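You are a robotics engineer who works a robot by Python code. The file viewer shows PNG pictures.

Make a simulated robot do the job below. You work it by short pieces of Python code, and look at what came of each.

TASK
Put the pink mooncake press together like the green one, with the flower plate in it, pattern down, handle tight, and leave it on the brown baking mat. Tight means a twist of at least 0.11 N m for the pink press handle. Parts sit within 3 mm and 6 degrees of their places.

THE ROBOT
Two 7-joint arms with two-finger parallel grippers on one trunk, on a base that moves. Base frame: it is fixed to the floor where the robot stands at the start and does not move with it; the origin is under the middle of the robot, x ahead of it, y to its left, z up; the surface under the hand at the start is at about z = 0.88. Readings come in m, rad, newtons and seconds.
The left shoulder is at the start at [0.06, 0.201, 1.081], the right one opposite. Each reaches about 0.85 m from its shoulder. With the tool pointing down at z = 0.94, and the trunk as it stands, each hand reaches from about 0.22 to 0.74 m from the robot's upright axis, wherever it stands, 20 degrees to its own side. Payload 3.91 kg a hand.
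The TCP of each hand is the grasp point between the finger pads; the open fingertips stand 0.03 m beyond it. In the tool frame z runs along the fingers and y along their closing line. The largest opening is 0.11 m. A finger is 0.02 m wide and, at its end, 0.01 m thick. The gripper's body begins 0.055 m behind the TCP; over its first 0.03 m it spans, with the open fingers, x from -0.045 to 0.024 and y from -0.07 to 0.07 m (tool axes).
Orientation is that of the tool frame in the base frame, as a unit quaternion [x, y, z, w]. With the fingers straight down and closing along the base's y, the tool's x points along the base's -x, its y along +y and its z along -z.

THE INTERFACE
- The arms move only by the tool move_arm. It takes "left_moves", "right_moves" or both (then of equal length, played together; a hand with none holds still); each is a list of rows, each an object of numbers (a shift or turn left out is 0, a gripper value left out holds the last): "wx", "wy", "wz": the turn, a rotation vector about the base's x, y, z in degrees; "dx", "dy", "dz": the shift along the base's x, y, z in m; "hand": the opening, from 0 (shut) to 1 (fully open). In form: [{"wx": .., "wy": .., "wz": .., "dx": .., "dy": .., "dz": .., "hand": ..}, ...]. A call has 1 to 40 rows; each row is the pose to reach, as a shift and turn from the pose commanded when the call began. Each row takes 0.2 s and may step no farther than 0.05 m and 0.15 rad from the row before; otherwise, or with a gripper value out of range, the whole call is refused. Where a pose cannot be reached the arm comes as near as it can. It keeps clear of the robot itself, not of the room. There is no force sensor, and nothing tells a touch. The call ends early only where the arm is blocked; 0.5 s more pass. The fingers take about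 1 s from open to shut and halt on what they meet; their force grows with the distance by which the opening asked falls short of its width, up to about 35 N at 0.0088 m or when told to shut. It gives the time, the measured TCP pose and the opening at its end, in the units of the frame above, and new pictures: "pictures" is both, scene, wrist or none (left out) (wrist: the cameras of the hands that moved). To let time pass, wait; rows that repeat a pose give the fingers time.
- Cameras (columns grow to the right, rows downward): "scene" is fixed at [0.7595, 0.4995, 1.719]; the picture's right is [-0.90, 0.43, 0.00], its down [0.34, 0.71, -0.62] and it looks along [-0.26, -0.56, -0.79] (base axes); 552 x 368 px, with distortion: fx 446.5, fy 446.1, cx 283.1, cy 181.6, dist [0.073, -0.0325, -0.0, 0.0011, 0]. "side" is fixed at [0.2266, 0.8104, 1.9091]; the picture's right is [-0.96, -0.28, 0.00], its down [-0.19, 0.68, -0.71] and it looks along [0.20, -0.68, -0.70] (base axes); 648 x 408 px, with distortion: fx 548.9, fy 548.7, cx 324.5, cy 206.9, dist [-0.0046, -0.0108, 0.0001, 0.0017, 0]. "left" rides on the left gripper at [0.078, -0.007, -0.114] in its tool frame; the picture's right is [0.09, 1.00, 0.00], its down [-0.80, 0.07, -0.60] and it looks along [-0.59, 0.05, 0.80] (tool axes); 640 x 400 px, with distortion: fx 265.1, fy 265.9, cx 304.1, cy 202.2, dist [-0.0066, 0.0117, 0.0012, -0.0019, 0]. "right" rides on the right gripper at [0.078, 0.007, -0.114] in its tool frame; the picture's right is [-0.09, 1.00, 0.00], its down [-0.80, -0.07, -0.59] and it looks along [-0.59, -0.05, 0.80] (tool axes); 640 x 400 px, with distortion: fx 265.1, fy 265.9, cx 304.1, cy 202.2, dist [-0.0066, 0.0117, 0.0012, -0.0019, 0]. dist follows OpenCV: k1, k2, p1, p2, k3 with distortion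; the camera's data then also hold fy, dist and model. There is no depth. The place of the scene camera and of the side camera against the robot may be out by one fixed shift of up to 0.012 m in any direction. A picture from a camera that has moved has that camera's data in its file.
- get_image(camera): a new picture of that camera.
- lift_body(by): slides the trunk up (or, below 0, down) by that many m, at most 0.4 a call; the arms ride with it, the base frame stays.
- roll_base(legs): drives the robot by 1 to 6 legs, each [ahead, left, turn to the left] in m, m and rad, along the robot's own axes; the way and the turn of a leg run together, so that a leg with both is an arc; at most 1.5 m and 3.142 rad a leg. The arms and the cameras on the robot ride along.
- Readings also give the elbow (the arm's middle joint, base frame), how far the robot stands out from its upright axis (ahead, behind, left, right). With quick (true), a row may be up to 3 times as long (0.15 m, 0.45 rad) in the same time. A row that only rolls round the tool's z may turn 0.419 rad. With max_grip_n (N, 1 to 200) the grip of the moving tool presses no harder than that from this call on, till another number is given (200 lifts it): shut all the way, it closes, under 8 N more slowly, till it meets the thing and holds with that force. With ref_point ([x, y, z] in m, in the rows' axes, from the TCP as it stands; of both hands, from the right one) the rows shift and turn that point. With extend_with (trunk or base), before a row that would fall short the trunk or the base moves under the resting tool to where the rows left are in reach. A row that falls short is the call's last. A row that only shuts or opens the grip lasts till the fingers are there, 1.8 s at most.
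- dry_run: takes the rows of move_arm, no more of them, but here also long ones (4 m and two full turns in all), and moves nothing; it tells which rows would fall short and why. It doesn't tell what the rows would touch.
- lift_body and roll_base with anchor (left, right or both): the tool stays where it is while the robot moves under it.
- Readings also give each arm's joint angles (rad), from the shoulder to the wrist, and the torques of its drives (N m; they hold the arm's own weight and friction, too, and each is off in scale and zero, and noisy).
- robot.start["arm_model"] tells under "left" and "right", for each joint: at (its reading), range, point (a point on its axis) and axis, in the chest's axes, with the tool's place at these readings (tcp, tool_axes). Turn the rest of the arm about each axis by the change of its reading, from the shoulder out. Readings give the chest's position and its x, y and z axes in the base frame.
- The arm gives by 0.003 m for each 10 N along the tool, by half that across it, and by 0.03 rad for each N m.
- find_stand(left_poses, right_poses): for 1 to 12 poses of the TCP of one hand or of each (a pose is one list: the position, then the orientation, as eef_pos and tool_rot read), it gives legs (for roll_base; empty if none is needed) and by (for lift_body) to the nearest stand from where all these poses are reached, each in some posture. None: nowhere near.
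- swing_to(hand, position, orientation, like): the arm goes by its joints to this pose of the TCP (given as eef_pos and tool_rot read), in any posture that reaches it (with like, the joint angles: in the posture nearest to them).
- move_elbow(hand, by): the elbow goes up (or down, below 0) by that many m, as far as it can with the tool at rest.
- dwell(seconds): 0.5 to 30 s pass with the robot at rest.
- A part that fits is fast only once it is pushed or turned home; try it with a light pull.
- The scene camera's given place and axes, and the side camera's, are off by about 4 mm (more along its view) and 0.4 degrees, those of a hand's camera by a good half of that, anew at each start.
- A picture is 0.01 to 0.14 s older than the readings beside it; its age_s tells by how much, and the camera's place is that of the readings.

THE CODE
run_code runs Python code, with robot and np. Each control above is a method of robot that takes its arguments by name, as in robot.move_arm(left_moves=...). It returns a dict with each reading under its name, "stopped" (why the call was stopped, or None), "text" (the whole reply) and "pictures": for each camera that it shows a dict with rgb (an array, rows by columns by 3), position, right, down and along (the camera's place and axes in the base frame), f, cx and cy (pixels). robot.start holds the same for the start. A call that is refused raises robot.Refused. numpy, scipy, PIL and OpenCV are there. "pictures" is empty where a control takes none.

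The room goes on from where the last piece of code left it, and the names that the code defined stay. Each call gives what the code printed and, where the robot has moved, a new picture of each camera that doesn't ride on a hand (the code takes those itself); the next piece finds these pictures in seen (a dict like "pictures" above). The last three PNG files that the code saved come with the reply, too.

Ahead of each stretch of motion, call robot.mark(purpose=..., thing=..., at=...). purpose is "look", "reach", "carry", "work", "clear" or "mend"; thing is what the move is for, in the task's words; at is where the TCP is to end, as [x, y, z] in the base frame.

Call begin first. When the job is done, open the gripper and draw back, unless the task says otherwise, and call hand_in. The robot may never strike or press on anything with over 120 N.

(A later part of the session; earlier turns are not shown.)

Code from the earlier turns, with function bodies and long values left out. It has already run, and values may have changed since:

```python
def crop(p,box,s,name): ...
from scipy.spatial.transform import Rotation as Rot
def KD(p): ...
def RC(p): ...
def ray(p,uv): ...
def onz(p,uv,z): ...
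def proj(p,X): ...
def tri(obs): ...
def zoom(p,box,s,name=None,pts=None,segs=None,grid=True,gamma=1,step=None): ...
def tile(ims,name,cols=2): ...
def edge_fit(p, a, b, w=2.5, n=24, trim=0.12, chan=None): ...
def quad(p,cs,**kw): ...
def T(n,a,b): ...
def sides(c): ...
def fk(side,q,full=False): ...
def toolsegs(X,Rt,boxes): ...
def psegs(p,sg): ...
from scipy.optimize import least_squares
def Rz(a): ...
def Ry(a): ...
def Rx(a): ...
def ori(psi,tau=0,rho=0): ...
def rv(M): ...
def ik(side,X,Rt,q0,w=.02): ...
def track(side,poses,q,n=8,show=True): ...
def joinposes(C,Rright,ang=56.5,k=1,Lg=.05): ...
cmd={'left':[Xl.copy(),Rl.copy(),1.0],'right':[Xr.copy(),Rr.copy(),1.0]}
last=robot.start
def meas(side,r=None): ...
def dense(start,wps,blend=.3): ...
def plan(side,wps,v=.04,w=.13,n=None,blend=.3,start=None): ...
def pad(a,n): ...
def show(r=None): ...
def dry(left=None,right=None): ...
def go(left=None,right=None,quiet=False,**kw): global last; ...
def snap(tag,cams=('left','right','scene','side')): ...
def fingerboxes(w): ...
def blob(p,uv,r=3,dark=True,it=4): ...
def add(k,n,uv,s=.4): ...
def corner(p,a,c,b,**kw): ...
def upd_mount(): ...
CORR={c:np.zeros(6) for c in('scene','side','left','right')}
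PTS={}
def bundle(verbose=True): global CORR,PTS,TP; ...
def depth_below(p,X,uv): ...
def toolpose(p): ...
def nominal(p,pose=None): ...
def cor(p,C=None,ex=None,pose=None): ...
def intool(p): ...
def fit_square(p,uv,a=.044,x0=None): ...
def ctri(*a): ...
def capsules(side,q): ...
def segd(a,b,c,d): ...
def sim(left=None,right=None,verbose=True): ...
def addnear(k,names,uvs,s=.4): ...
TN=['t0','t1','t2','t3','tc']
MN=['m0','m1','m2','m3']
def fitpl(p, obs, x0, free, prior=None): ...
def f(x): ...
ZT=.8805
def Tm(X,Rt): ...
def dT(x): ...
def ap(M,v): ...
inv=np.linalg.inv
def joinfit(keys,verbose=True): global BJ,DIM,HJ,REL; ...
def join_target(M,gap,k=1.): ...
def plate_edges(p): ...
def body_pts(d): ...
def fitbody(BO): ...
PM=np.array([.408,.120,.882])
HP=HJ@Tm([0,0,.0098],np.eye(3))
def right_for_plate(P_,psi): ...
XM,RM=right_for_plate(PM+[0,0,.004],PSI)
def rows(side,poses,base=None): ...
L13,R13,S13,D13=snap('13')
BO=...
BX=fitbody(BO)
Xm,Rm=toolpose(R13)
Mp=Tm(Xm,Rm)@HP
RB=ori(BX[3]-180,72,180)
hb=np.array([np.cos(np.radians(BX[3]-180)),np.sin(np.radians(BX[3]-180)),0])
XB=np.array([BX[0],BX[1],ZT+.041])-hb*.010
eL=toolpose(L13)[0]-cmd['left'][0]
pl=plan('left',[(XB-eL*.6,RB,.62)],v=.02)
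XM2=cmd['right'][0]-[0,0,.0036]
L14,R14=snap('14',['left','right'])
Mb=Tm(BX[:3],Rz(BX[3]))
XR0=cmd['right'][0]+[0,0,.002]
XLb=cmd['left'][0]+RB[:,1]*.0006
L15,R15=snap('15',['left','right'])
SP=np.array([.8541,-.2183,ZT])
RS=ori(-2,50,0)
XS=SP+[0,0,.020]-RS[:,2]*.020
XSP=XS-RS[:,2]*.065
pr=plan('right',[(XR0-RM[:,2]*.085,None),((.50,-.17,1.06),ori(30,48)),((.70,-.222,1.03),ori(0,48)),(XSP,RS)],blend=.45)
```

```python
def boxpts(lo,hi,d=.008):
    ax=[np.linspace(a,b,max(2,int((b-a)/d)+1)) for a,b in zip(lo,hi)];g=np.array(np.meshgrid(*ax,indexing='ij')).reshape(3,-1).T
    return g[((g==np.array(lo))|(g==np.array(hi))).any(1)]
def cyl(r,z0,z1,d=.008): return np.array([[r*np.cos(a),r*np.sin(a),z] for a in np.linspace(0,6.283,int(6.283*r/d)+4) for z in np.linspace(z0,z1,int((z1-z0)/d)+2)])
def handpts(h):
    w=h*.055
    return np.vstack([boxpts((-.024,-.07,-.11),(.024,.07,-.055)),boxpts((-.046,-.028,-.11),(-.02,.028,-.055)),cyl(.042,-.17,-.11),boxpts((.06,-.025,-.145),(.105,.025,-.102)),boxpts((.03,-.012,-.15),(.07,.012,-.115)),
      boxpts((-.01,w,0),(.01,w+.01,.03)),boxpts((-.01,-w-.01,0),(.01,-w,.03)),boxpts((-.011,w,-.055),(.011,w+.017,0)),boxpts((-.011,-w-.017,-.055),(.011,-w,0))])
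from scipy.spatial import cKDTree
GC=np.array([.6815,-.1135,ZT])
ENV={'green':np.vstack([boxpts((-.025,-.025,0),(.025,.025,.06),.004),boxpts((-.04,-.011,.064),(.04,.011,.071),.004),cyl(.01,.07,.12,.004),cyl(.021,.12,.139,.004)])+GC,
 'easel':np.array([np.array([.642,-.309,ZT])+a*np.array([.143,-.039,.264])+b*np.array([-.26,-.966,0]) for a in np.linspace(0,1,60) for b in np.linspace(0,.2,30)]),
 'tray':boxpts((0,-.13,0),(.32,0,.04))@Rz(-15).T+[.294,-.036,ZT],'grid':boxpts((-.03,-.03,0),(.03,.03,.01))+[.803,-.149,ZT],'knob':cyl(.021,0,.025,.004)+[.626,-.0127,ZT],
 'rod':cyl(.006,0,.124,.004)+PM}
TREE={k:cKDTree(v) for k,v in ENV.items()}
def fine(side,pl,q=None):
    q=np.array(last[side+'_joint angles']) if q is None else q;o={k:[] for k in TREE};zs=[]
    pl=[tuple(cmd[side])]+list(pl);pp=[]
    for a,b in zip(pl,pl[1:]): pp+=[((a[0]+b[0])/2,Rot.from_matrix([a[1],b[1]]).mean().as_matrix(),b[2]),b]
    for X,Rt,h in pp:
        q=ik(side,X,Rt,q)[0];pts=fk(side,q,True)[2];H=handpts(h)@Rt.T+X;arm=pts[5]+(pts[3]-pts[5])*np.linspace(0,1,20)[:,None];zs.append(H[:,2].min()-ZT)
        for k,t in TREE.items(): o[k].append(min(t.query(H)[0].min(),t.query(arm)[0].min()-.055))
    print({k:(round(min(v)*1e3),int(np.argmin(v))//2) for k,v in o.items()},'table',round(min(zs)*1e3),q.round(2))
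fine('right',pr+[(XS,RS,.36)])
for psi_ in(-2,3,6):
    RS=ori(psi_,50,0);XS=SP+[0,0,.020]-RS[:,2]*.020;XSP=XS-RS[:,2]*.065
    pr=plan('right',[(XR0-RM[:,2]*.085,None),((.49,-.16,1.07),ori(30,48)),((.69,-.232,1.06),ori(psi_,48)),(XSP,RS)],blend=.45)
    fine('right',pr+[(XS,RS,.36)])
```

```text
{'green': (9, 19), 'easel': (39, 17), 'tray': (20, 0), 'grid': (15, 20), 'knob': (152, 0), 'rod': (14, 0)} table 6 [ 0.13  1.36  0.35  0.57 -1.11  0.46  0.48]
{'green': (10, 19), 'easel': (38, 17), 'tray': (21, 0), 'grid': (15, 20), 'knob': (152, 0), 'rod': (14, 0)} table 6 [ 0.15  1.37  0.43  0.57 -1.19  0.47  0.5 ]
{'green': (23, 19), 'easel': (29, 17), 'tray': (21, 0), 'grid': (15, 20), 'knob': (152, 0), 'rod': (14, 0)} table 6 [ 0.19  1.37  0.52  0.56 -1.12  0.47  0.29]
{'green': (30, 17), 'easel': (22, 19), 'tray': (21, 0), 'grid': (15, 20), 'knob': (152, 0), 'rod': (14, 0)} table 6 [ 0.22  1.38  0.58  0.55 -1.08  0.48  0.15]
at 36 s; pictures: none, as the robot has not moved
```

```python
upd_mount()
B15=[('hole',(312.3,130.8)),(('w',-1,-1),(293,80.7)),(('w',-1,1),(332.5,84.7)),(('w',1,-1),(280.3,202.5)),(('w',1,1),(340.5,206.5)),(('t',-1,-1),(263,113)),(('t',-1,1),(356.7,121.5)),(('t',1,-1),(249.3,186.7)),(('t',1,1),(366.7,195.7))]
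BT0=inv(Tm(*toolpose(L15)))@Tm(BX[:3],Rz(BX[3]))
def f(x):
    M=BT0@dT(x);o=body_pts(BX[4:]);c=intool(L15)
    return np.r_[np.concatenate([proj(c,ap(M,o[k]))[0]-uv for k,uv in B15])/.7,x/[.001,.002,.0006,.004,.004,.02],M[1,3]/.0003]
s=least_squares(f,np.zeros(6),x_scale=.001);BT=BT0@dT(s.x);print(s.x,s.fun.round(1),BT,sep='\n')
# standing plunger from the right camera
P15=[('b',(1,-1,1),(249,68.7)),('b',(1,1,1),(330.5,60.3)),('b',(1,-1,0),(250.3,86)),('b',(1,1,0),(332.4,77.7)),('b',(-1,1,0),(328.6,109.2)),('b',(-1,-1,0),(265.7,115.4)),('h',(1,-1,-1),(262,96.8)),('h',(1,1,-1),(322.7,90.4)),('h',(-1,-1,-1),(272.5,118.3)),('h',(-1,1,-1),(322,113))]
def upright(x): 
    h=np.array([np.cos(np.radians(x[3])),np.sin(np.radians(x[3])),0]);z=np.array([0,0,-1.]);return Tm(x[:3],np.c_[-h,np.cross(z,-h),z])
def plpt(part,v): return np.array(v)*{'h':(DIM[0]/2,DIM[0]/2,DIM[1]),'b':(DIM[2]/2,DIM[2]/2,DIM[3])}[part]+([0,0,.0008] if part=='b' else 0)
s=least_squares(lambda x:np.concatenate([proj(cor(R15),ap(upright(x),plpt(a,v)))[0]-uv for a,v,uv in P15]),[.408,.12,.895,88],x_scale=[.001]*3+[1]);print(s.x,s.fun.round(1));PX=s.x.copy()
def left_for_body(P_,yaw):
    M=Tm(P_,Rz(yaw))@inv(BT);return M[:3,3],M[:3,:3]
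RS=ori(4,50,0);XS=SP+[0,0,.020]-RS[:,2]*.020;XSP=XS-RS[:,2]*.06
pr=plan('right',[(XR0-RM[:,2]*.085,None),((.49,-.16,1.07),ori(30,48)),((.69,-.234,1.06),ori(5,48)),(XSP,RS)],blend=.45)
XLw,RLw=left_for_body(np.array([.408+.08,.12+.035,1.005]),PX[3])
pl=plan('left',[(cmd['left'][0]+[-.01,.005,.06],None),(XLw,RLw)],blend=.5,n=16)
fine('right',pr);fine('left',pl);sim(pl,pr);dry(pl,pr)
```

```text
[ 0.0009  0.0011 -0.0003  0.0011 -0.0016 -0.001 ]
[-0.3  1.2 -0.4 -0.2  0.5 -0.2  0.6 -0.  -0.1  0.6  0.5 -0.7 -0.3 -0.6 -0.3 -0.5 -0.2 -0.5  0.9  0.6 -0.5  0.3 -0.4 -0.  -0.1]
[[-0.3106  0.0002  0.9505 -0.0343]
 [ 0.0004  1.     -0.0001 -0.    ]
 [-0.9505  0.0003 -0.3106  0.0222]
 [ 0.      0.      0.      1.    ]]
[ 0.4079  0.1212  0.8945 88.0664] [ 0.  -0.1 -0.  -0.3  0.  -0.2 -0.4 -0.3 -0.1 -0.   0.3 -0.1  0.1  0.2  0.4  0.4 -0.1 -0.  -0.1  0.5]
{'green': (26, 19), 'easel': (27, 17), 'tray': (21, 0), 'grid': (37, 19), 'knob': (152, 0), 'rod': (14, 0)} table 44 [ 0.22  1.12  0.38  0.95 -1.2   0.37  0.55]
{'green': (154, 0), 'easel': (383, 0), 'tray': (219, 0), 'grid': (193, 0), 'knob': (104, 0), 'rod': (69, 15)} table 19 [0.56 0.69 0.37 1.55 0.65 1.3  1.01]
arm-arm mm [147 171 183 188 187 186 194 196 199 211 233 253 265 273 273 273 273 273 273 273] {'green': -5, 'easel': 13, 'table': 22} {'left': array([0.55, 0.69, 0.36, 1.55, 0.66, 1.3 , 1.01]), 'right': array([ 0.22,  1.12,  0.4 ,  0.95, -1.21,  0.38,  0.56])}
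dry 20 every row is in reach
at 36 s; pictures: scene, side
```

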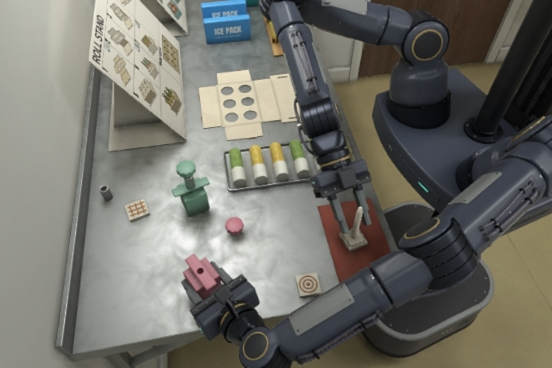

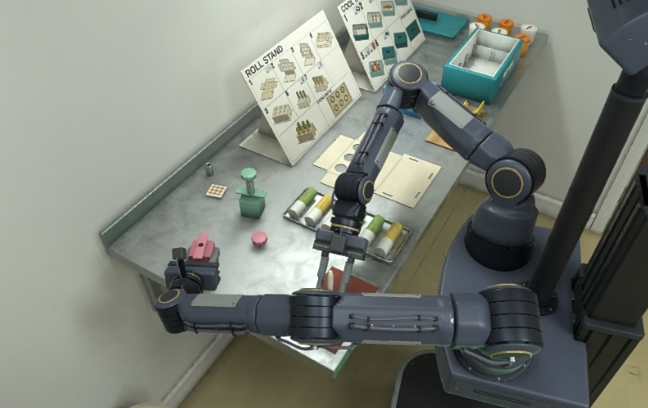

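```python
robot.mark(purpose='reach',thing='spring of the pink press (left hand carries the pink body to the mat)',at=XS.tolist())
go(pl,pr)
L16,R16,S16,D16=snap('16')
tile([zoom(R16,(0,0,640,260),2,pts=proj(cor(R16),[SP,SP+[0,0,.035]])),zoom(L16,(0,0,640,260),2,pts=proj(cor(L16),[PX[:3],PX[:3]+[0,0,.111]]))],'a.png',1)
```

```text
t 40.0 stopped None
left  [0.4863 0.1661 1.0455] err mm [-2.   0.6  1. ] deg [ 0.09 -0.14 -0.04] w 0.0502 
      q [0.539, 0.668, 0.333, 1.571, 0.677, 1.311, 0.984] tq [-3.08, -17.59, 3.2, -2.83, 0.85, 0.81, 0.05] elb [0.2392, 0.3947, 1.2929]
right [ 0.793  -0.2229  0.9521] err mm [ 0.  -0.3  0.2] deg [-0.1  0.2 -0. ] w 0.0391 
      q [0.209, 1.101, 0.363, 0.974, -1.19, 0.365, 0.562] tq [-9.29, -13.73, 1.9, -7.04, -0.16, -0.7, 0.0] elb [0.3526, -0.3117, 1.2032]
chest [0.0026, 0.0009, 1.0807] [-0.0013, 0.0034, -0.0]
at 40 s; pictures: scene, side, a.png
```

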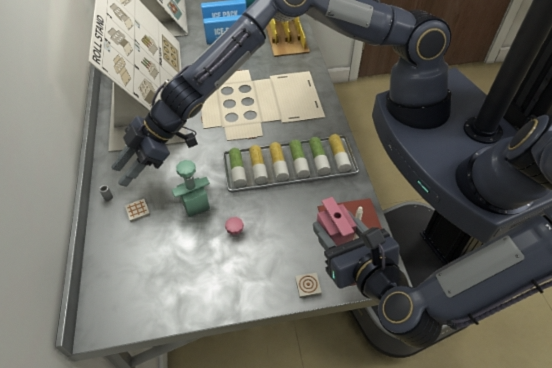

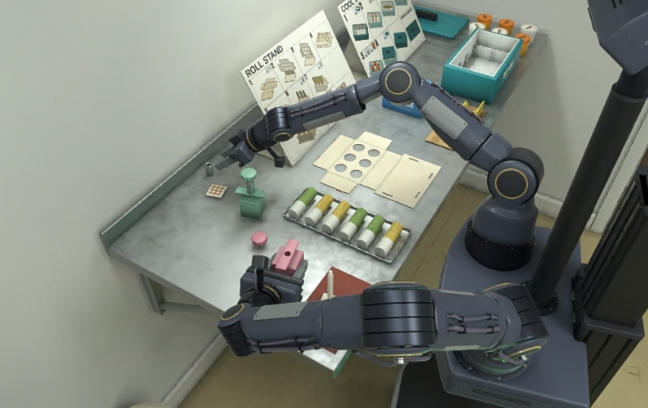

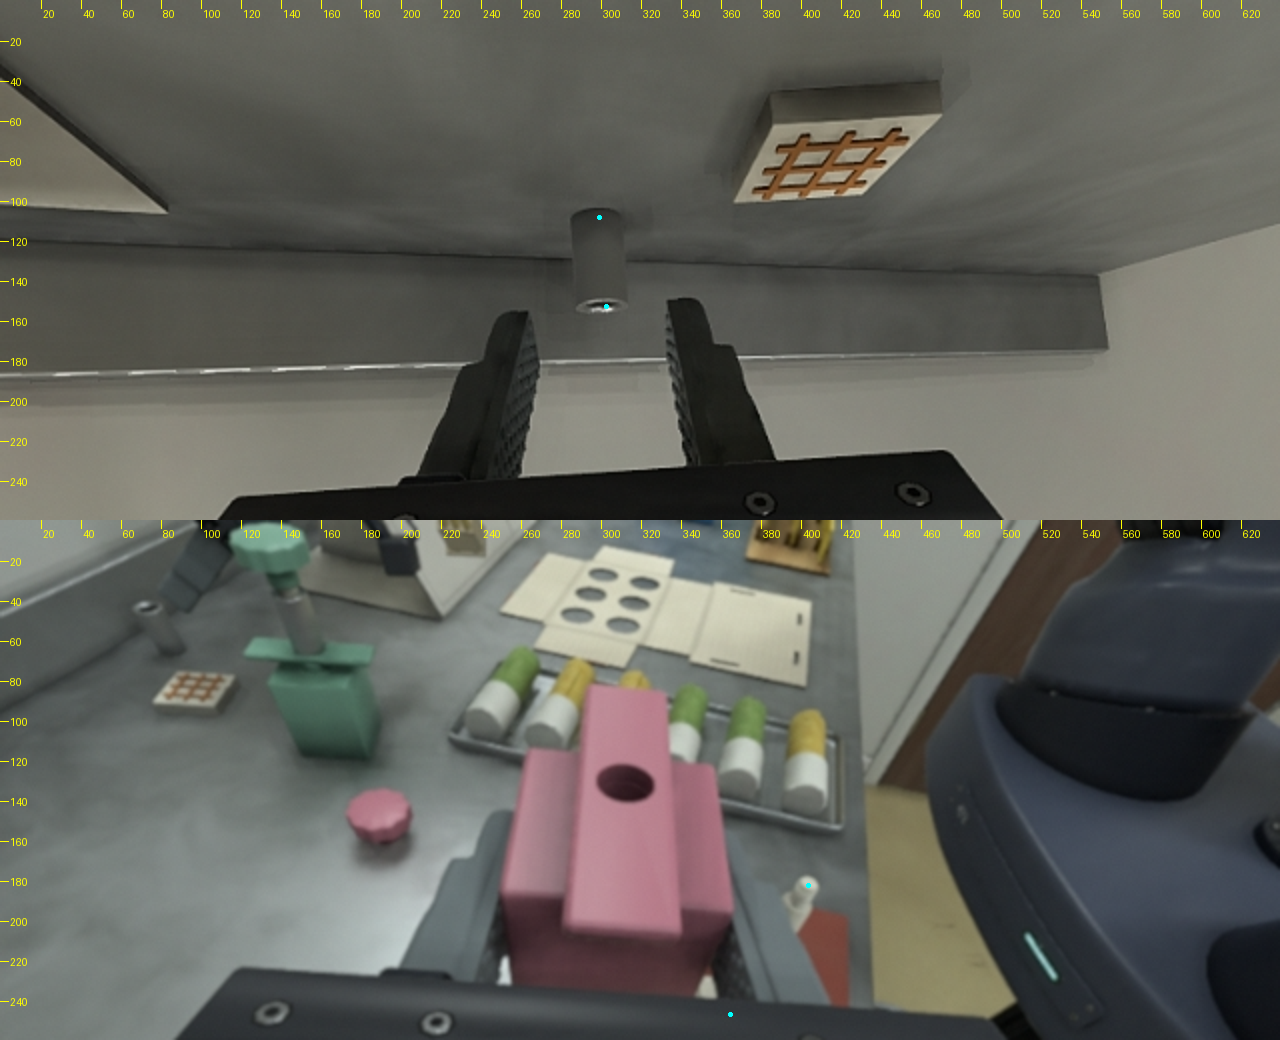

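```python
tile([zoom(R16,(270,95,330,165),11,gamma=.8),zoom(L16,(380,168,425,220),14,pts=proj(cor(L16),[PX[:3]+[0,0,.0996],PX[:3]+[0,0,.111]])),zoom(L16,(60,0,200,125),5.5),zoom(L16,(165,125,215,170),14)],'a.png')
```

```text
at 40 s; pictures: a.png
```

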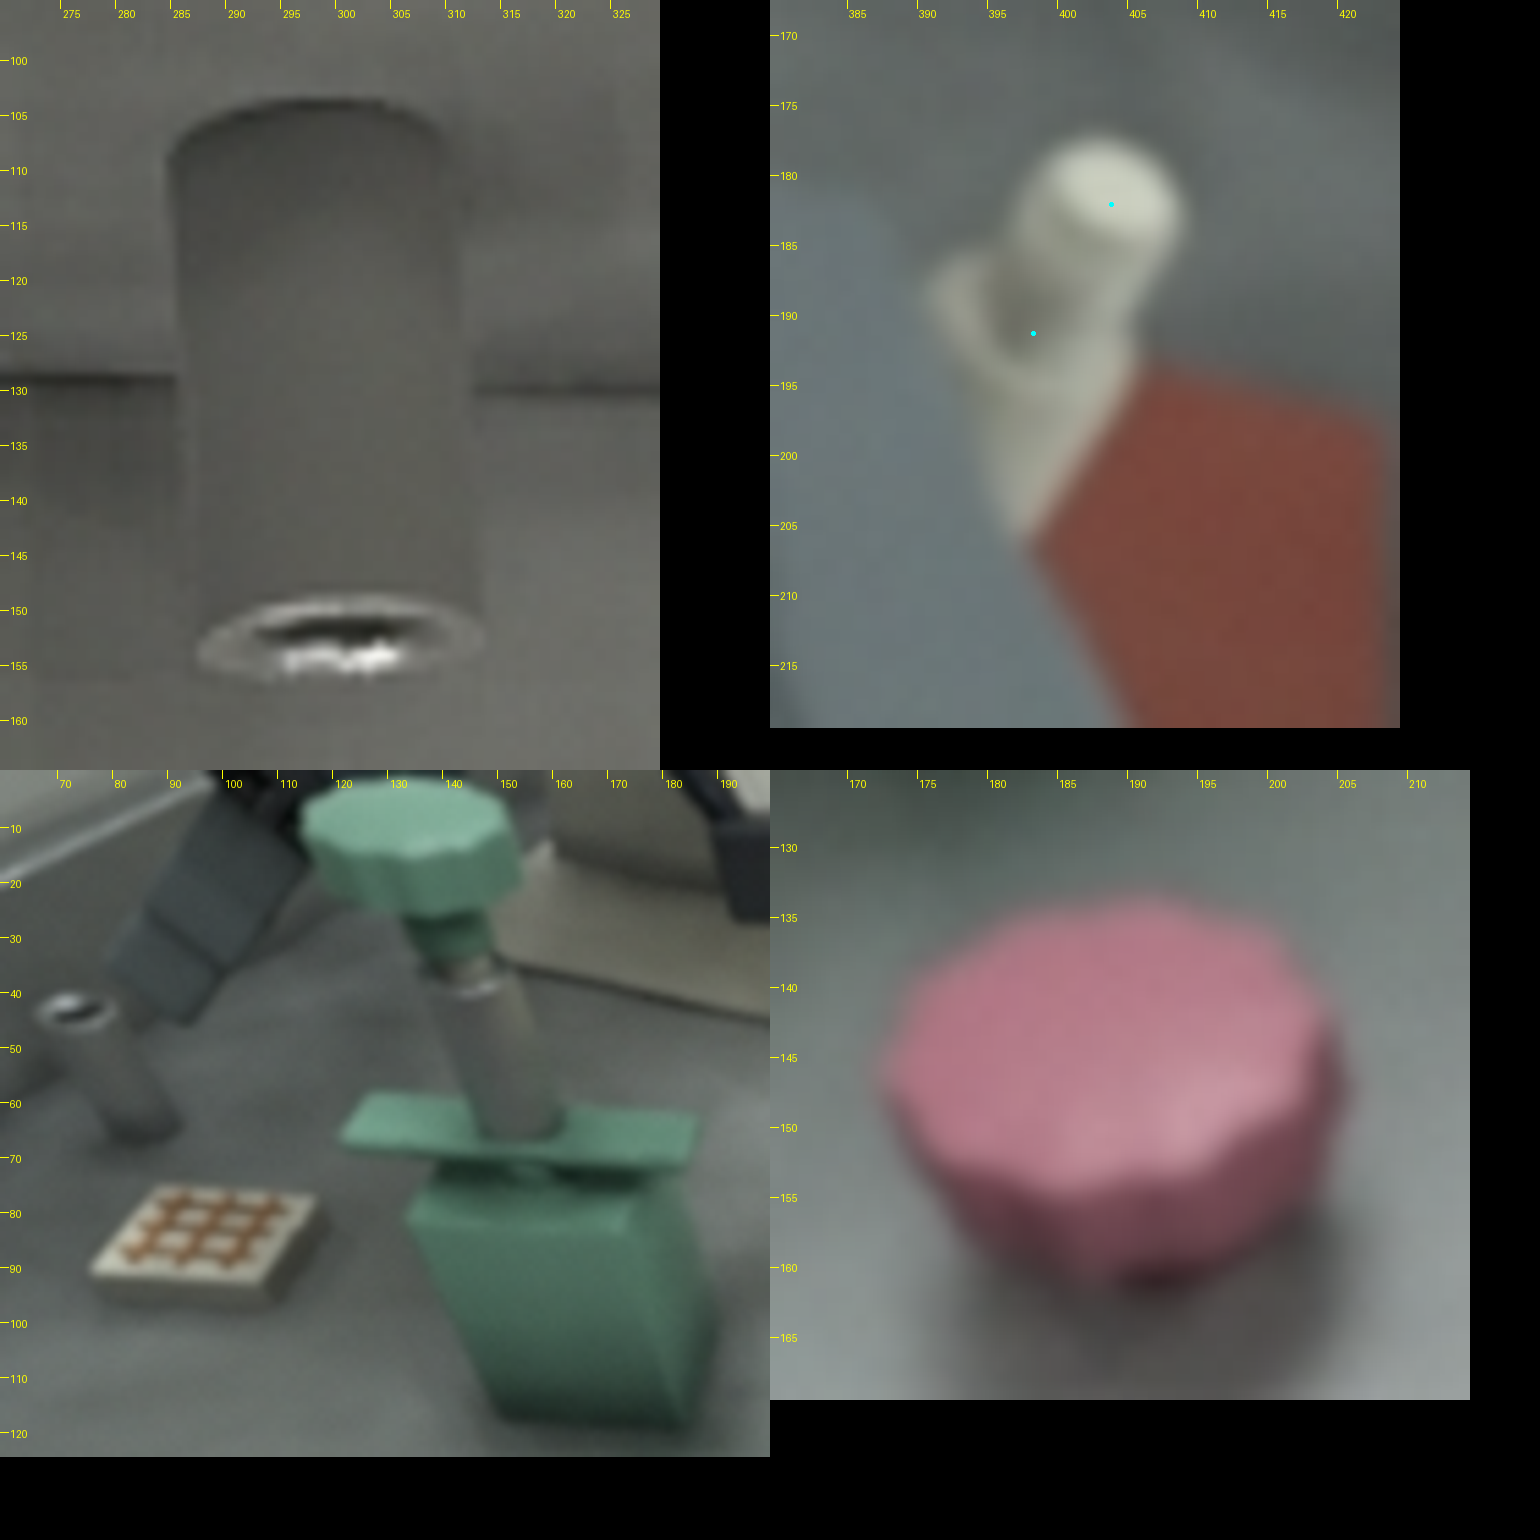

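```python
add('16right','spring',(300.5,152.7),.4);add('16right','sprb',(297.7,108.6),.6);add('16left','spring',(73.3,43.5),.5);add('16left','sprb',(84.5,63.7),1.)
add('16left','knob',(188.3,144.1),.6);add('16left','m1',(423.4,198),.6)
add('16left','gk',(133.3,8),.7);add('0scene','gk',(185.3,166.3),.5);add('0side','gk',(248.2,172.2),.5)
bundle(False);print(CORR,PTS['spring'],PTS['sprb'],PTS['knob'],PTS['gk'])
c=cor(R16);print('OD',np.linalg.norm(onz(c,(287.3,153.9),PTS['spring'][2])-onz(c,(313.7,152),PTS['spring'][2])), 26.4/265.1*np.dot(PTS['spring']-c['position'],c['along']))
SP=np.r_[(PTS['spring'][:2]+PTS['sprb'][:2])/2,ZT];XS=SP+[0,0,.020]-RS[:,2]*.020
eR=toolpose(R16)[0]-cmd['right'][0];print(eR)
g=plan('right',[(XS-eR*.5,RS,.33)],v=.02);fine('right',g)
go(right=g)
R17,=snap('17',['right'])
zoom(R17,(220,90,400,230),6,'a.png',gamma=.8,pts=proj(cor(R17),[SP,SP+[0,0,.035]]))
```

```text
{'scene': array([ 0.0069,  0.0023,  0.005 ,  0.0002, -0.0017, -0.0026]), 'side': array([ 0.0021,  0.0051,  0.0005,  0.0012, -0.0021, -0.0007]), 'left': array([ 0.0002, -0.0005,  0.003 , -0.    ,  0.0005,  0.002 ]), 'right': array([ 0.002 , -0.002 , -0.0032,  0.0006, -0.0036, -0.0001])} [ 0.8541 -0.2198  0.9152] [ 0.8546 -0.2198  0.8808] [ 0.6257 -0.0129  0.904 ] [ 0.6814 -0.1144  1.0153]
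OD 0.020370765169649648 0.020204416970489705
[ 0.0006 -0.0005  0.0007]
{'green': (26, 0), 'easel': (27, 0), 'tray': (55, 0), 'grid': (16, 3), 'knob': (168, 0), 'rod': (344, 5)} table 6 [ 0.2   1.38  0.53  0.56 -1.09  0.47  0.24]
t 42.3 stopped None
left  [0.4865 0.1661 1.0454] err mm [-1.8  0.6  0.9] deg [ 0.09 -0.14 -0.04] w 0.0502 
      q [0.539, 0.668, 0.333, 1.571, 0.677, 1.311, 0.984] tq [-3.06, -17.99, 3.28, -2.79, 0.85, 0.79, 0.02] elb [0.2392, 0.3947, 1.2929]
right [ 0.8379 -0.2199  0.9144] err mm [-0.8  0.7  1.4] deg [ 0.22 -0.05  0.15] w 0.0366 
      q [0.204, 1.351, 0.506, 0.604, -1.093, 0.449, 0.269] tq [-9.62, -14.45, 1.73, -6.76, 0.0, -0.65, -0.07] elb [0.3832, -0.2894, 1.128]
chest [0.0028, 0.001, 1.0807] [-0.0013, 0.0034, -0.0]
at 42 s; pictures: scene, side, a.png
```

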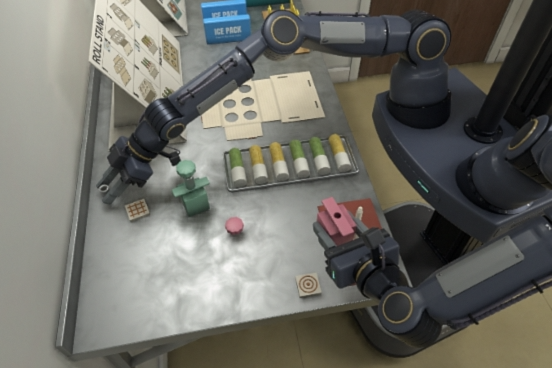

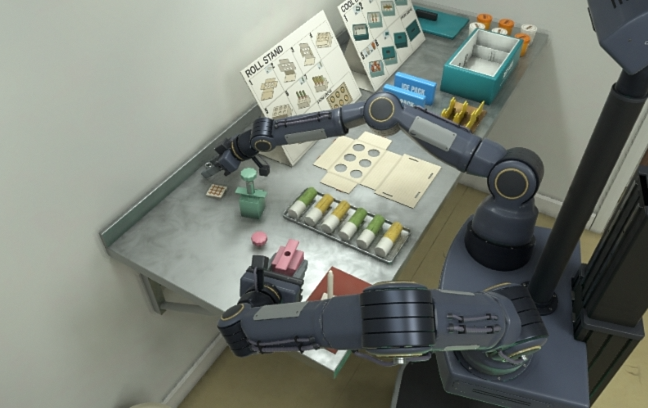

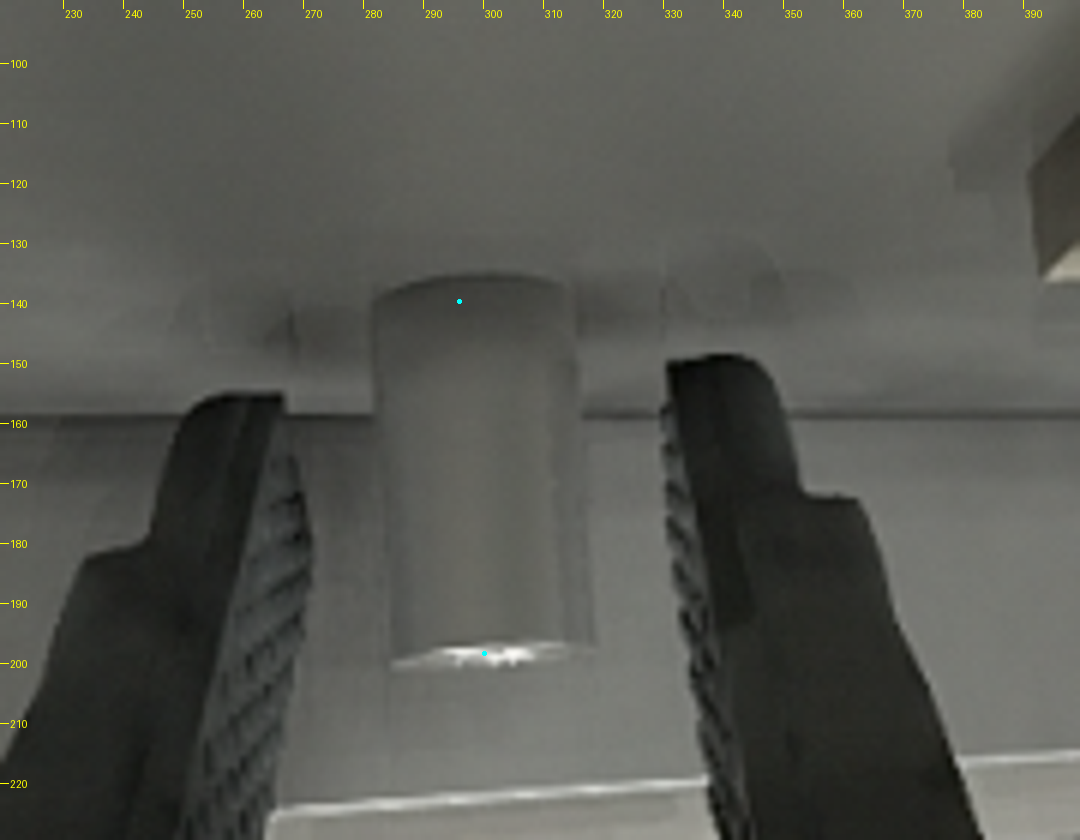

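```python
X=cmd['right'][0]
go(right=[(X,RS,0.)],max_grip_n=18,quiet=True);print(last['right_width'])
R18,=snap('18',['right'])
zoom(R18,(250,120,350,215),9,'b.png',gamma=.8)
assert .015<last['right_width']<.023
RW=ori(80,50,0);XW=np.array([.475,.035,1.04])-RW[:,2]*.020
pr=plan('right',[(X-RS[:,2]*.05+[0,0,.04],None),((.68,-.232,1.075),ori(8,48)),((.50,-.13,1.085),ori(40,48)),(XW,RW)],blend=.45)
ROD=np.array([PX[0],PX[1]-.0004])
XLa,RLa=left_for_body(np.r_[ROD,1.016],PX[3])
eL=toolpose(L16)[0]-cmd['left'][0];print(eL)
pl0=plan('left',[(cmd['left'][0]+[-.025,-.01,.014],None),(XLa-eL*.5,RLa)],blend=.5,v=.02)
pl=[tuple(cmd['left'])]*(len(pr)-len(pl0))+pl0
fine('right',pr);sim(pl,pr);r_=dry(pl,pr)
```

```text
0.0186
[-0.0018  0.0002  0.0014]
{'green': (30, 2), 'easel': (30, 1), 'tray': (71, 1), 'grid': (34, 0), 'knob': (170, 15), 'rod': (93, 17)} table 14 [ 0.56  0.96  1.25  1.8  -0.77  0.68 -0.55]
arm-arm mm [273 273 273 273 273 273 273 273 264 245 220 193 163 131 100  69  49  40] {'green': 9, 'easel': 15, 'table': 21} {'left': array([0.6 , 0.5 , 0.4 , 1.9 , 0.74, 1.18, 0.89]), 'right': array([ 0.56,  0.96,  1.25,  1.8 , -0.77,  0.68, -0.54])}
dry 18 every row is in reach
at 44 s; pictures: scene, side, b.png
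```

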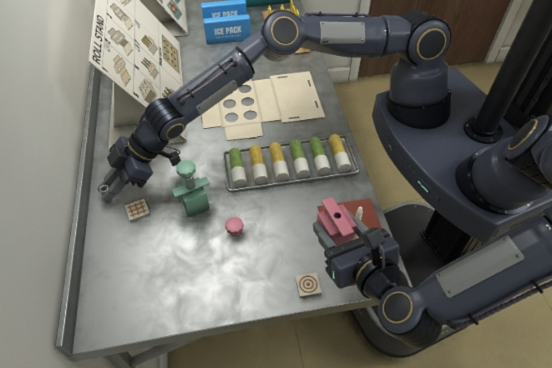

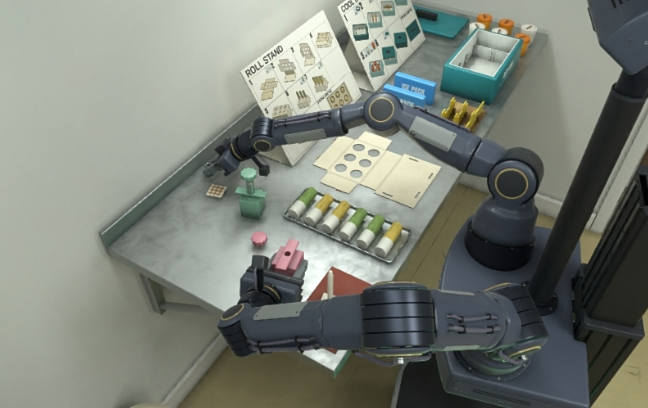

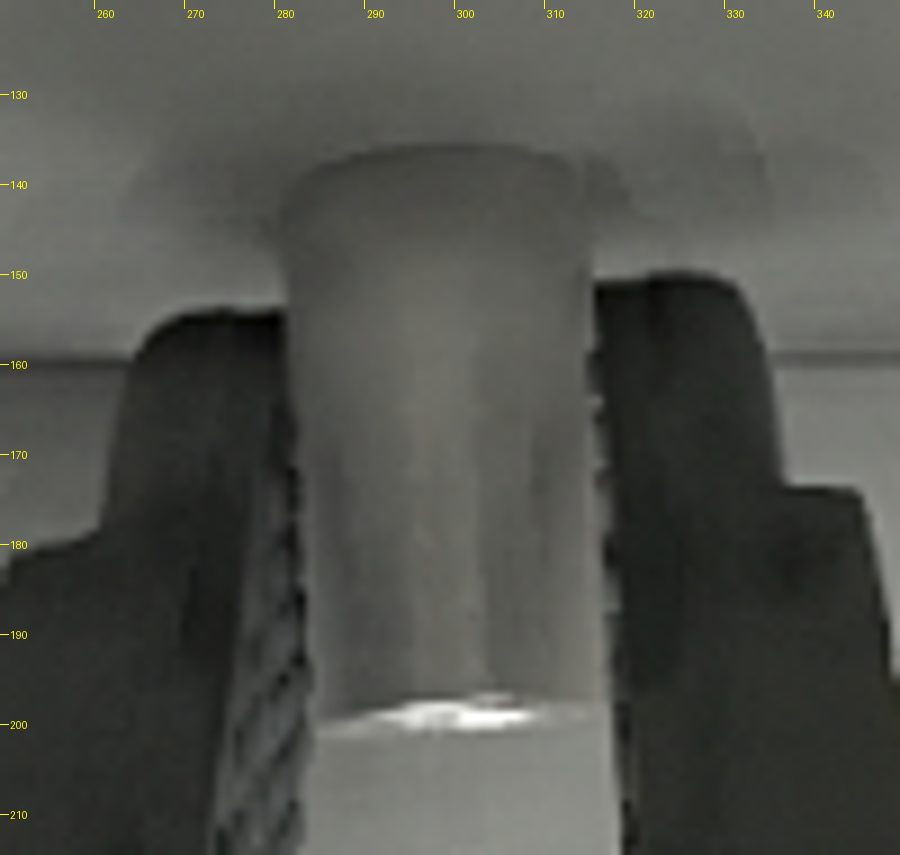

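```python
robot.mark(purpose='carry',thing='pink body over the plunger rod, and the spring to beside it',at=XLa.tolist())
go(pl,pr)
L19,R19,S19,D19=snap('19')
Mb=Tm(*toolpose(L19))@BT;print(Mb)
tile([zoom(R19,(240,0,480,240),5,pts=proj(cor(R19),np.vstack([ap(Mb,list(body_pts(BX[4:]).values())),[PX[:3],PX[:3]+[0,0,.111]]])))],'a.png',1)
tile([zoom(S19,(325,170,405,260),9),zoom(D19,(295,225,375,315),9)],'b.png')
```

```text
t 47.8 stopped None
left  [0.4079 0.1323 1.0546] err mm [-1.2  1.2 -0.2] deg [ 0.03 -0.07 -0.09] w 0.0502 
      q [0.6, 0.49, 0.393, 1.909, 0.745, 1.185, 0.878] tq [-2.69, -14.16, 2.7, -2.53, 0.67, 0.99, 0.09] elb [0.192, 0.387, 1.3337]
right [0.4712 0.0207 1.0542] err mm [-1.1  0.8  1.3] deg [-0.19  0.25  0.08] w 0.0186 
      q [0.567, 0.962, 1.262, 1.81, -0.785, 0.684, -0.525] tq [-5.47, -9.55, 4.45, -3.86, 0.34, -0.68, 0.0] elb [0.2933, -0.4052, 1.2132]
chest [0.0024, 0.0012, 1.082] [-0.0013, 0.0034, -0.0]
[[ 0.0352 -0.9994 -0.0019  0.4074]
 [ 0.9994  0.0352 -0.0009  0.1216]
 [ 0.001  -0.0018  1.      1.0157]
 [ 0.      0.      0.      1.    ]]
at 48 s; pictures: scene, side, a.png, b.png
```

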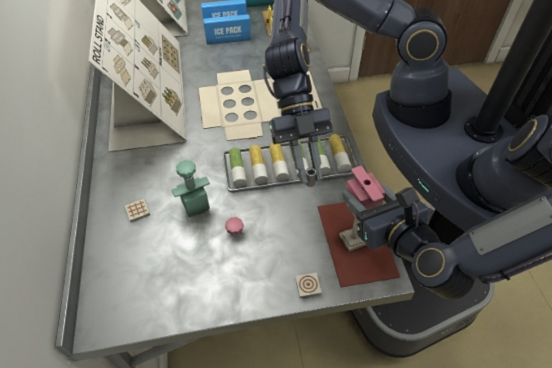

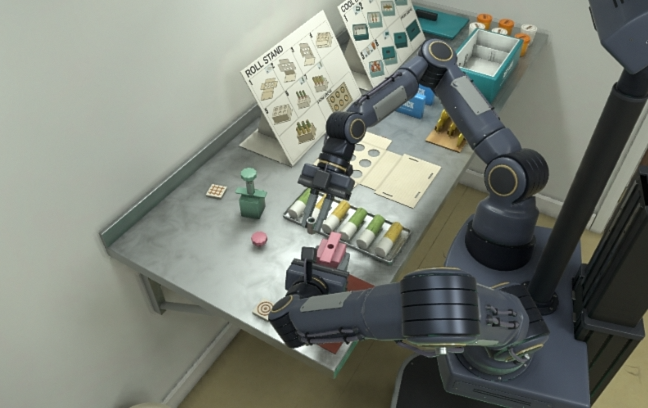

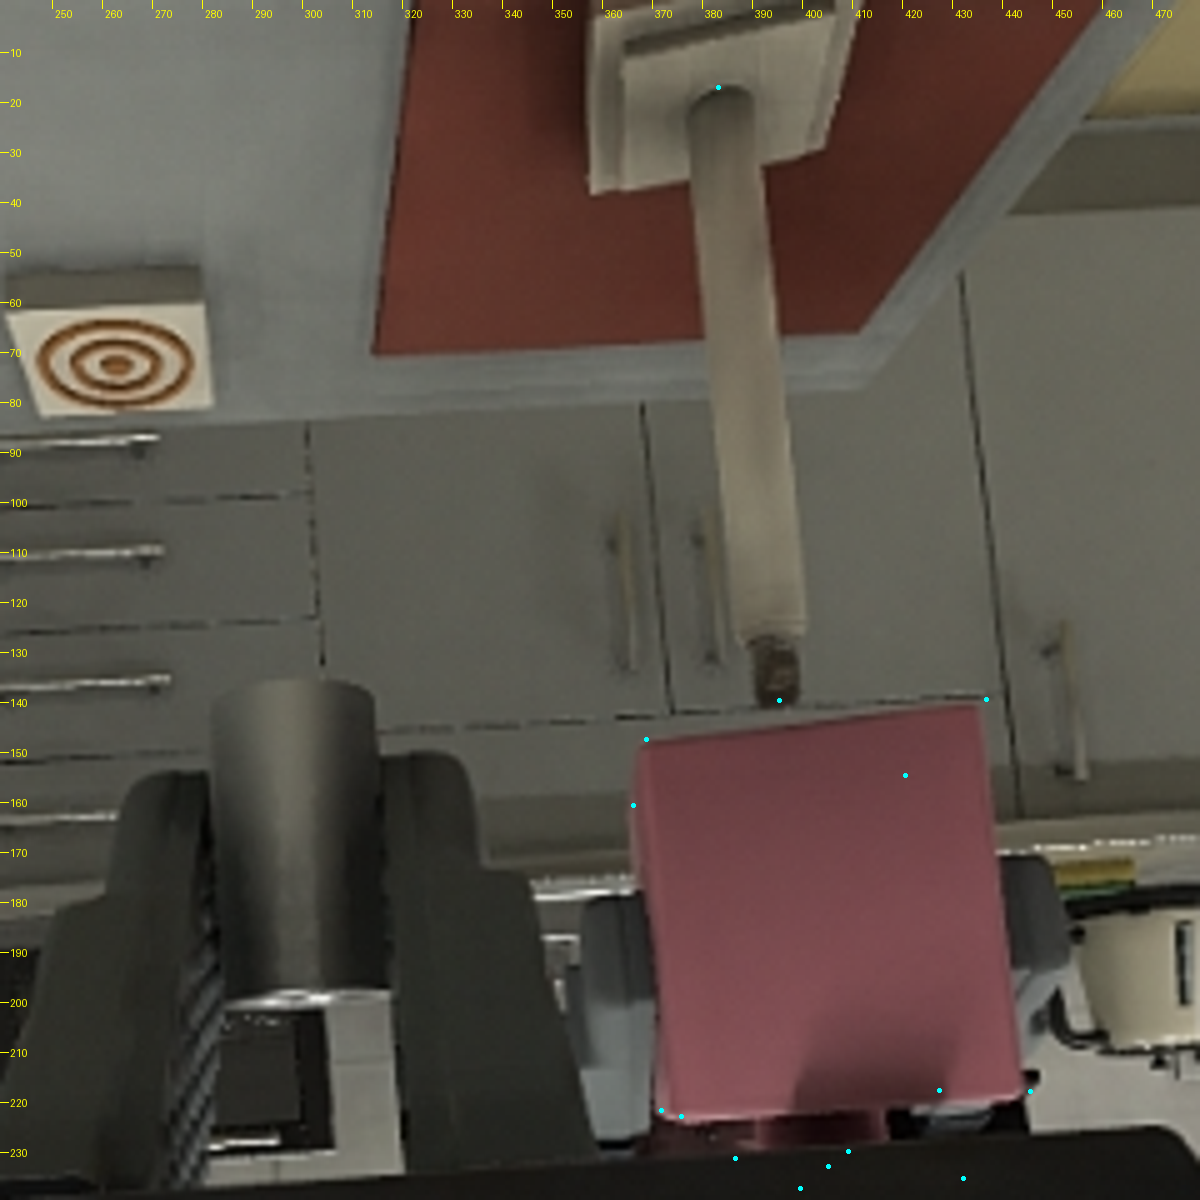

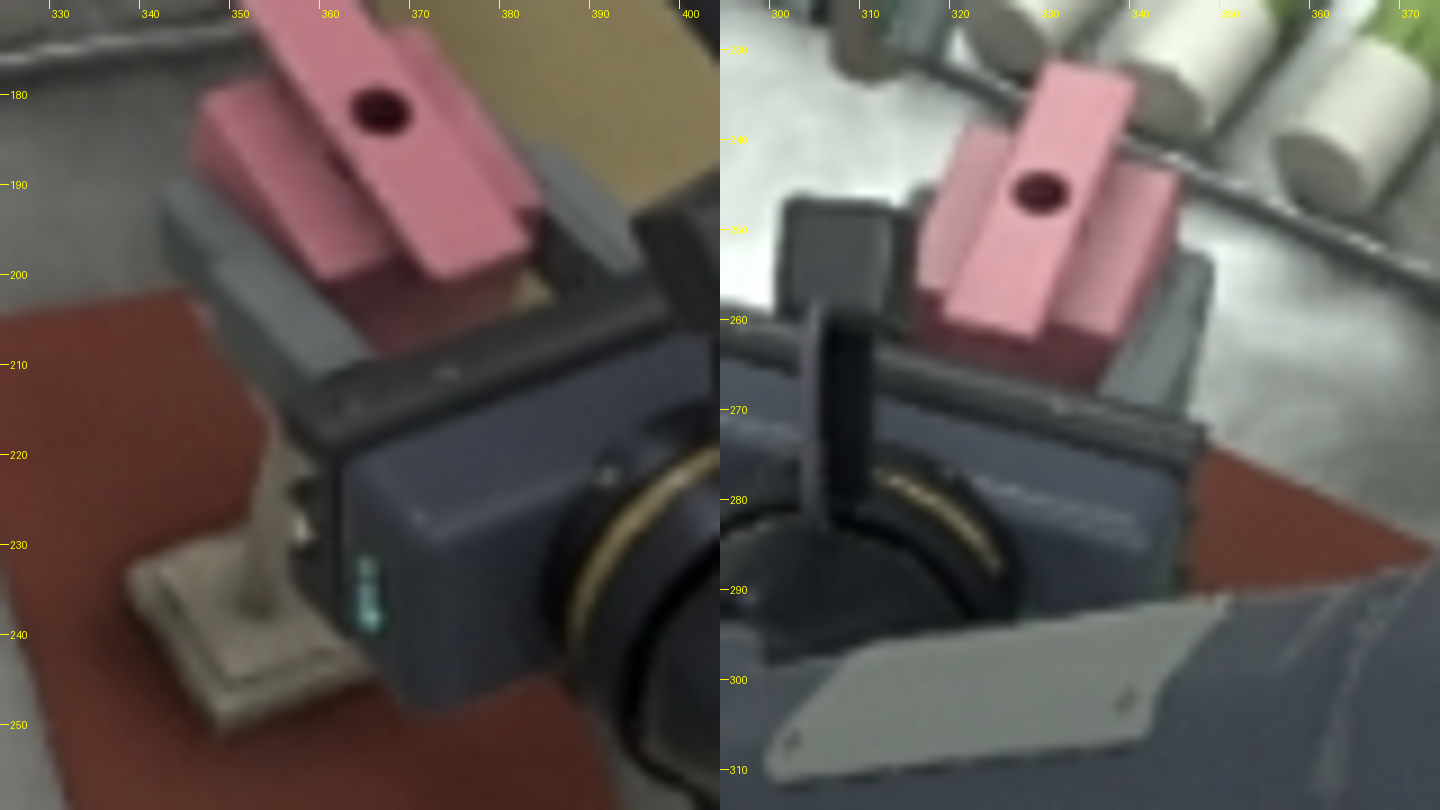

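```python
X0_=cmd['left'][0];dz=1.0157-.9345
X1=X0_+[0,-.0007,-.05];X2=X0_+[0,-.0007,-dz]
robot.mark(purpose='carry',thing='pink body down over the plunger rod',at=X2.tolist())
g=plan('left',[(X1,RLa)],v=.02,n=4)[:-1]+plan('left',[(X2,RLa)],v=.006,start=(X1,RLa,0.))
print([round((a[0]-X0_)[2]*1e3,1) for a in g])
go(left=g)
L20,R20=snap('20',['left','right'])
Mb=Tm(*toolpose(L20))@BT;print(Mb)
tile([zoom(R20,(330,0,460,170),6),zoom(L20,(280,100,345,160),12)],'a.png')
```

```text
[np.float64(-7.1), np.float64(-21.4), np.float64(-35.7), np.float64(-45.2), np.float64(-52.4), np.float64(-57.2), np.float64(-62.0), np.float64(-66.8), np.float64(-71.6), np.float64(-76.4), np.float64(-79.6), np.float64(-81.2)]
t 50.7 stopped None
left  [0.4083 0.131  0.9737] err mm [-0.8  0.6  0.1] deg [ 0.21 -0.12 -0.15] w 0.0502 
      q [0.621, 0.698, 0.344, 1.909, 0.714, 1.068, 0.71] tq [-2.52, -16.31, 3.3, -1.37, 0.66, 0.93, -0.01] elb [0.2366, 0.4087, 1.2797]
right [0.471  0.0206 1.0544] err mm [-1.3  0.7  1.5] deg [-0.12  0.24 -0.09] w 0.0186 
      q [0.569, 0.96, 1.262, 1.812, -0.785, 0.682, -0.524] tq [-5.84, -9.24, 4.32, -3.92, 0.3, -0.65, -0.04] elb [0.2937, -0.4068, 1.2131]
chest [0.0025, 0.0012, 1.082] [-0.0013, 0.0034, -0.0]
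[[ 0.0355 -0.9994 -0.0021  0.4081]
 [ 0.9994  0.0355 -0.0027  0.1205]
 [ 0.0028 -0.002   1.      0.9338]
 [ 0.      0.      0.      1.    ]]
at 51 s; pictures: scene, side, a.png
```

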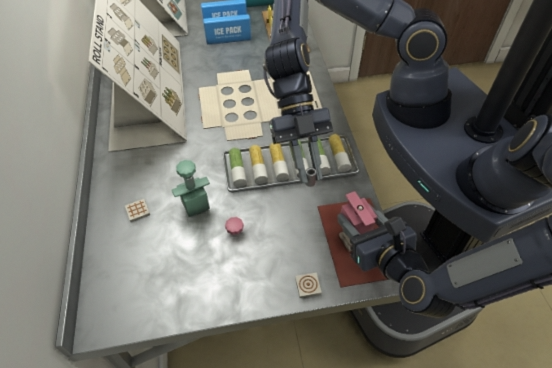

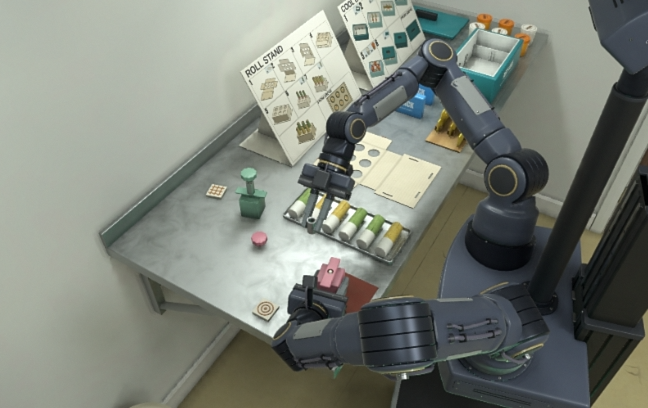

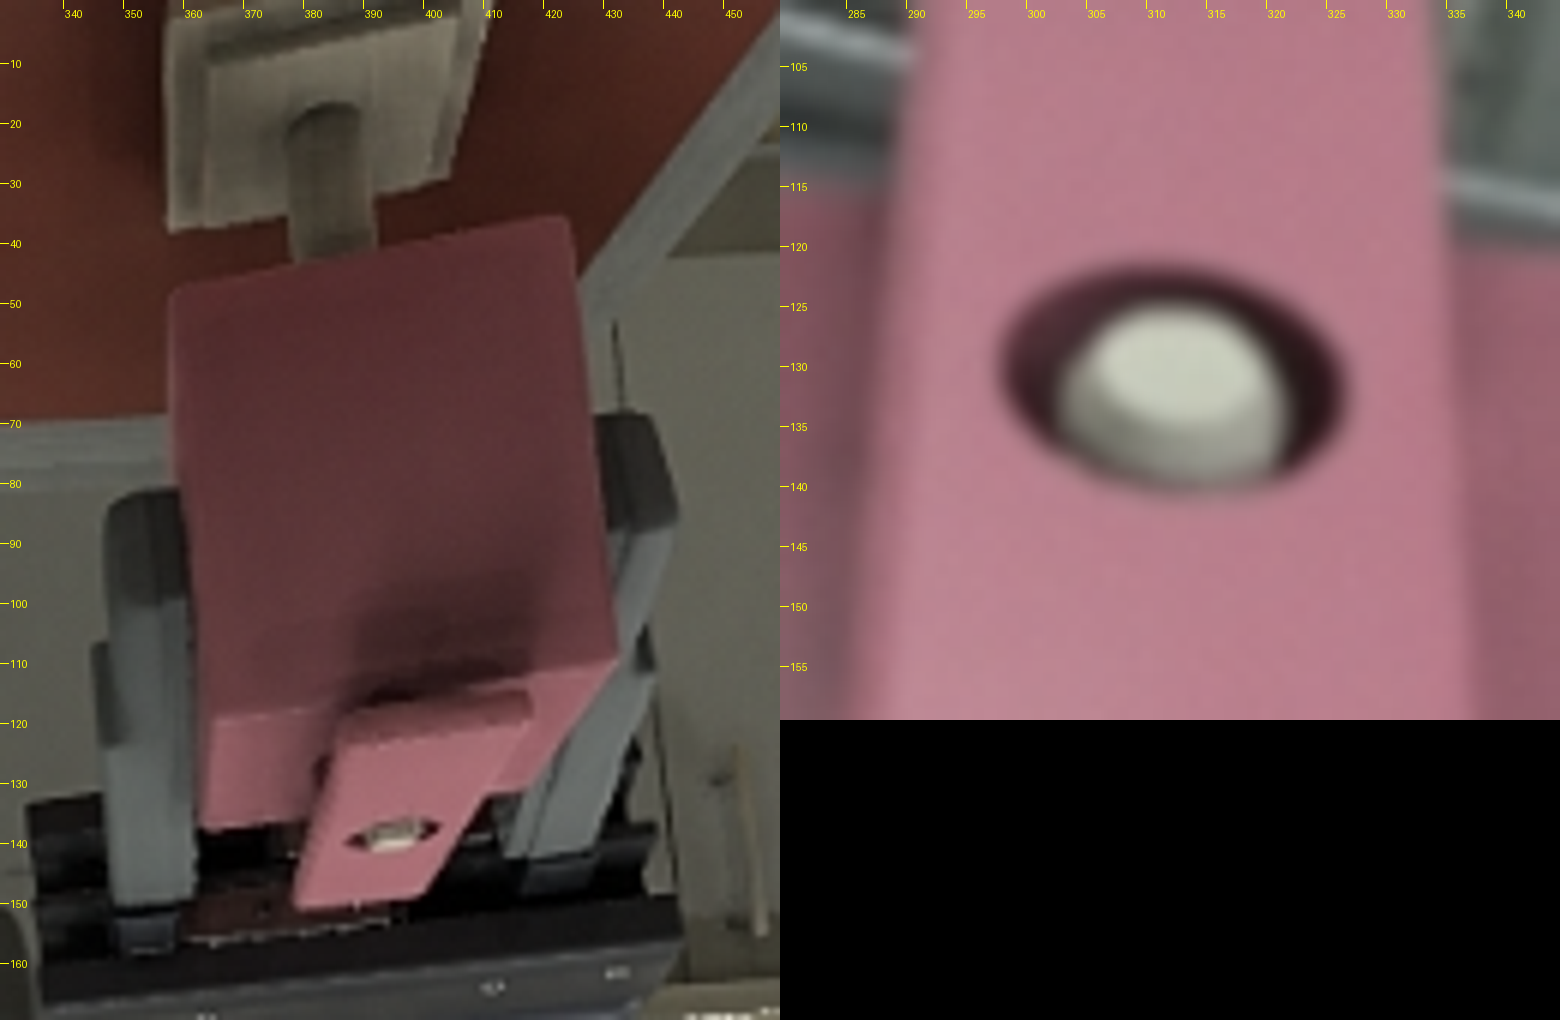

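```python
X0_=cmd['left'][0];dz=.9338-.8820
X1=X0_+[0,0,-.034];X2=X0_+[0,0,-dz]
robot.mark(purpose='carry',thing='pink body down over the flower plate onto the mat',at=X2.tolist())
g=plan('left',[(X1,RLa)],v=.012)[:-1]+plan('left',[(X2,RLa)],v=.005,start=(X1,RLa,0.))
print([float(round((a[0]-X0_)[2]*1e3,1)) for a in g])
go(left=g)
L21,R21,S21,D21=snap('21')
Mb=Tm(*toolpose(L21))@BT;print(Mb)
tile([zoom(R21,(320,0,460,160),6,pts=proj(cor(R21),ap(Mb,list(body_pts(BX[4:]).values())))),zoom(L21,(240,0,385,160),6)],'a.png')
```

```text
[-4.9, -14.6, -24.3, -30.8, -36.0, -39.9, -43.9, -47.8, -50.5, -51.8]
t 52.9 stopped None
left  [0.4087 0.1302 0.9226] err mm [-0.4 -0.2  0.8] deg [-0.08 -0.09  0.03] w 0.0502 
      q [0.639, 0.836, 0.312, 1.874, 0.695, 1.016, 0.618] tq [-2.35, -14.65, 2.23, -0.58, -0.11, 0.44, -0.09] elb [0.2601, 0.4181, 1.2443]
right [0.4709 0.0206 1.0545] err mm [-1.4  0.7  1.6] deg [-0.12  0.24 -0.09] w 0.0186 
      q [0.569, 0.96, 1.262, 1.813, -0.785, 0.682, -0.524] tq [-5.81, -9.06, 4.13, -3.84, 0.25, -0.67, -0.04] elb [0.2937, -0.4068, 1.2131]
chest [0.0024, 0.0013, 1.0821] [-0.0013, 0.0034, -0.0]
[[ 0.0343 -0.9994 -0.0014  0.4082]
 [ 0.9994  0.0343  0.0008  0.1192]
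 [-0.0007 -0.0014  1.      0.8835]
 [ 0.      0.      0.      1.    ]]
at 53 s; pictures: scene, side, a.png
```

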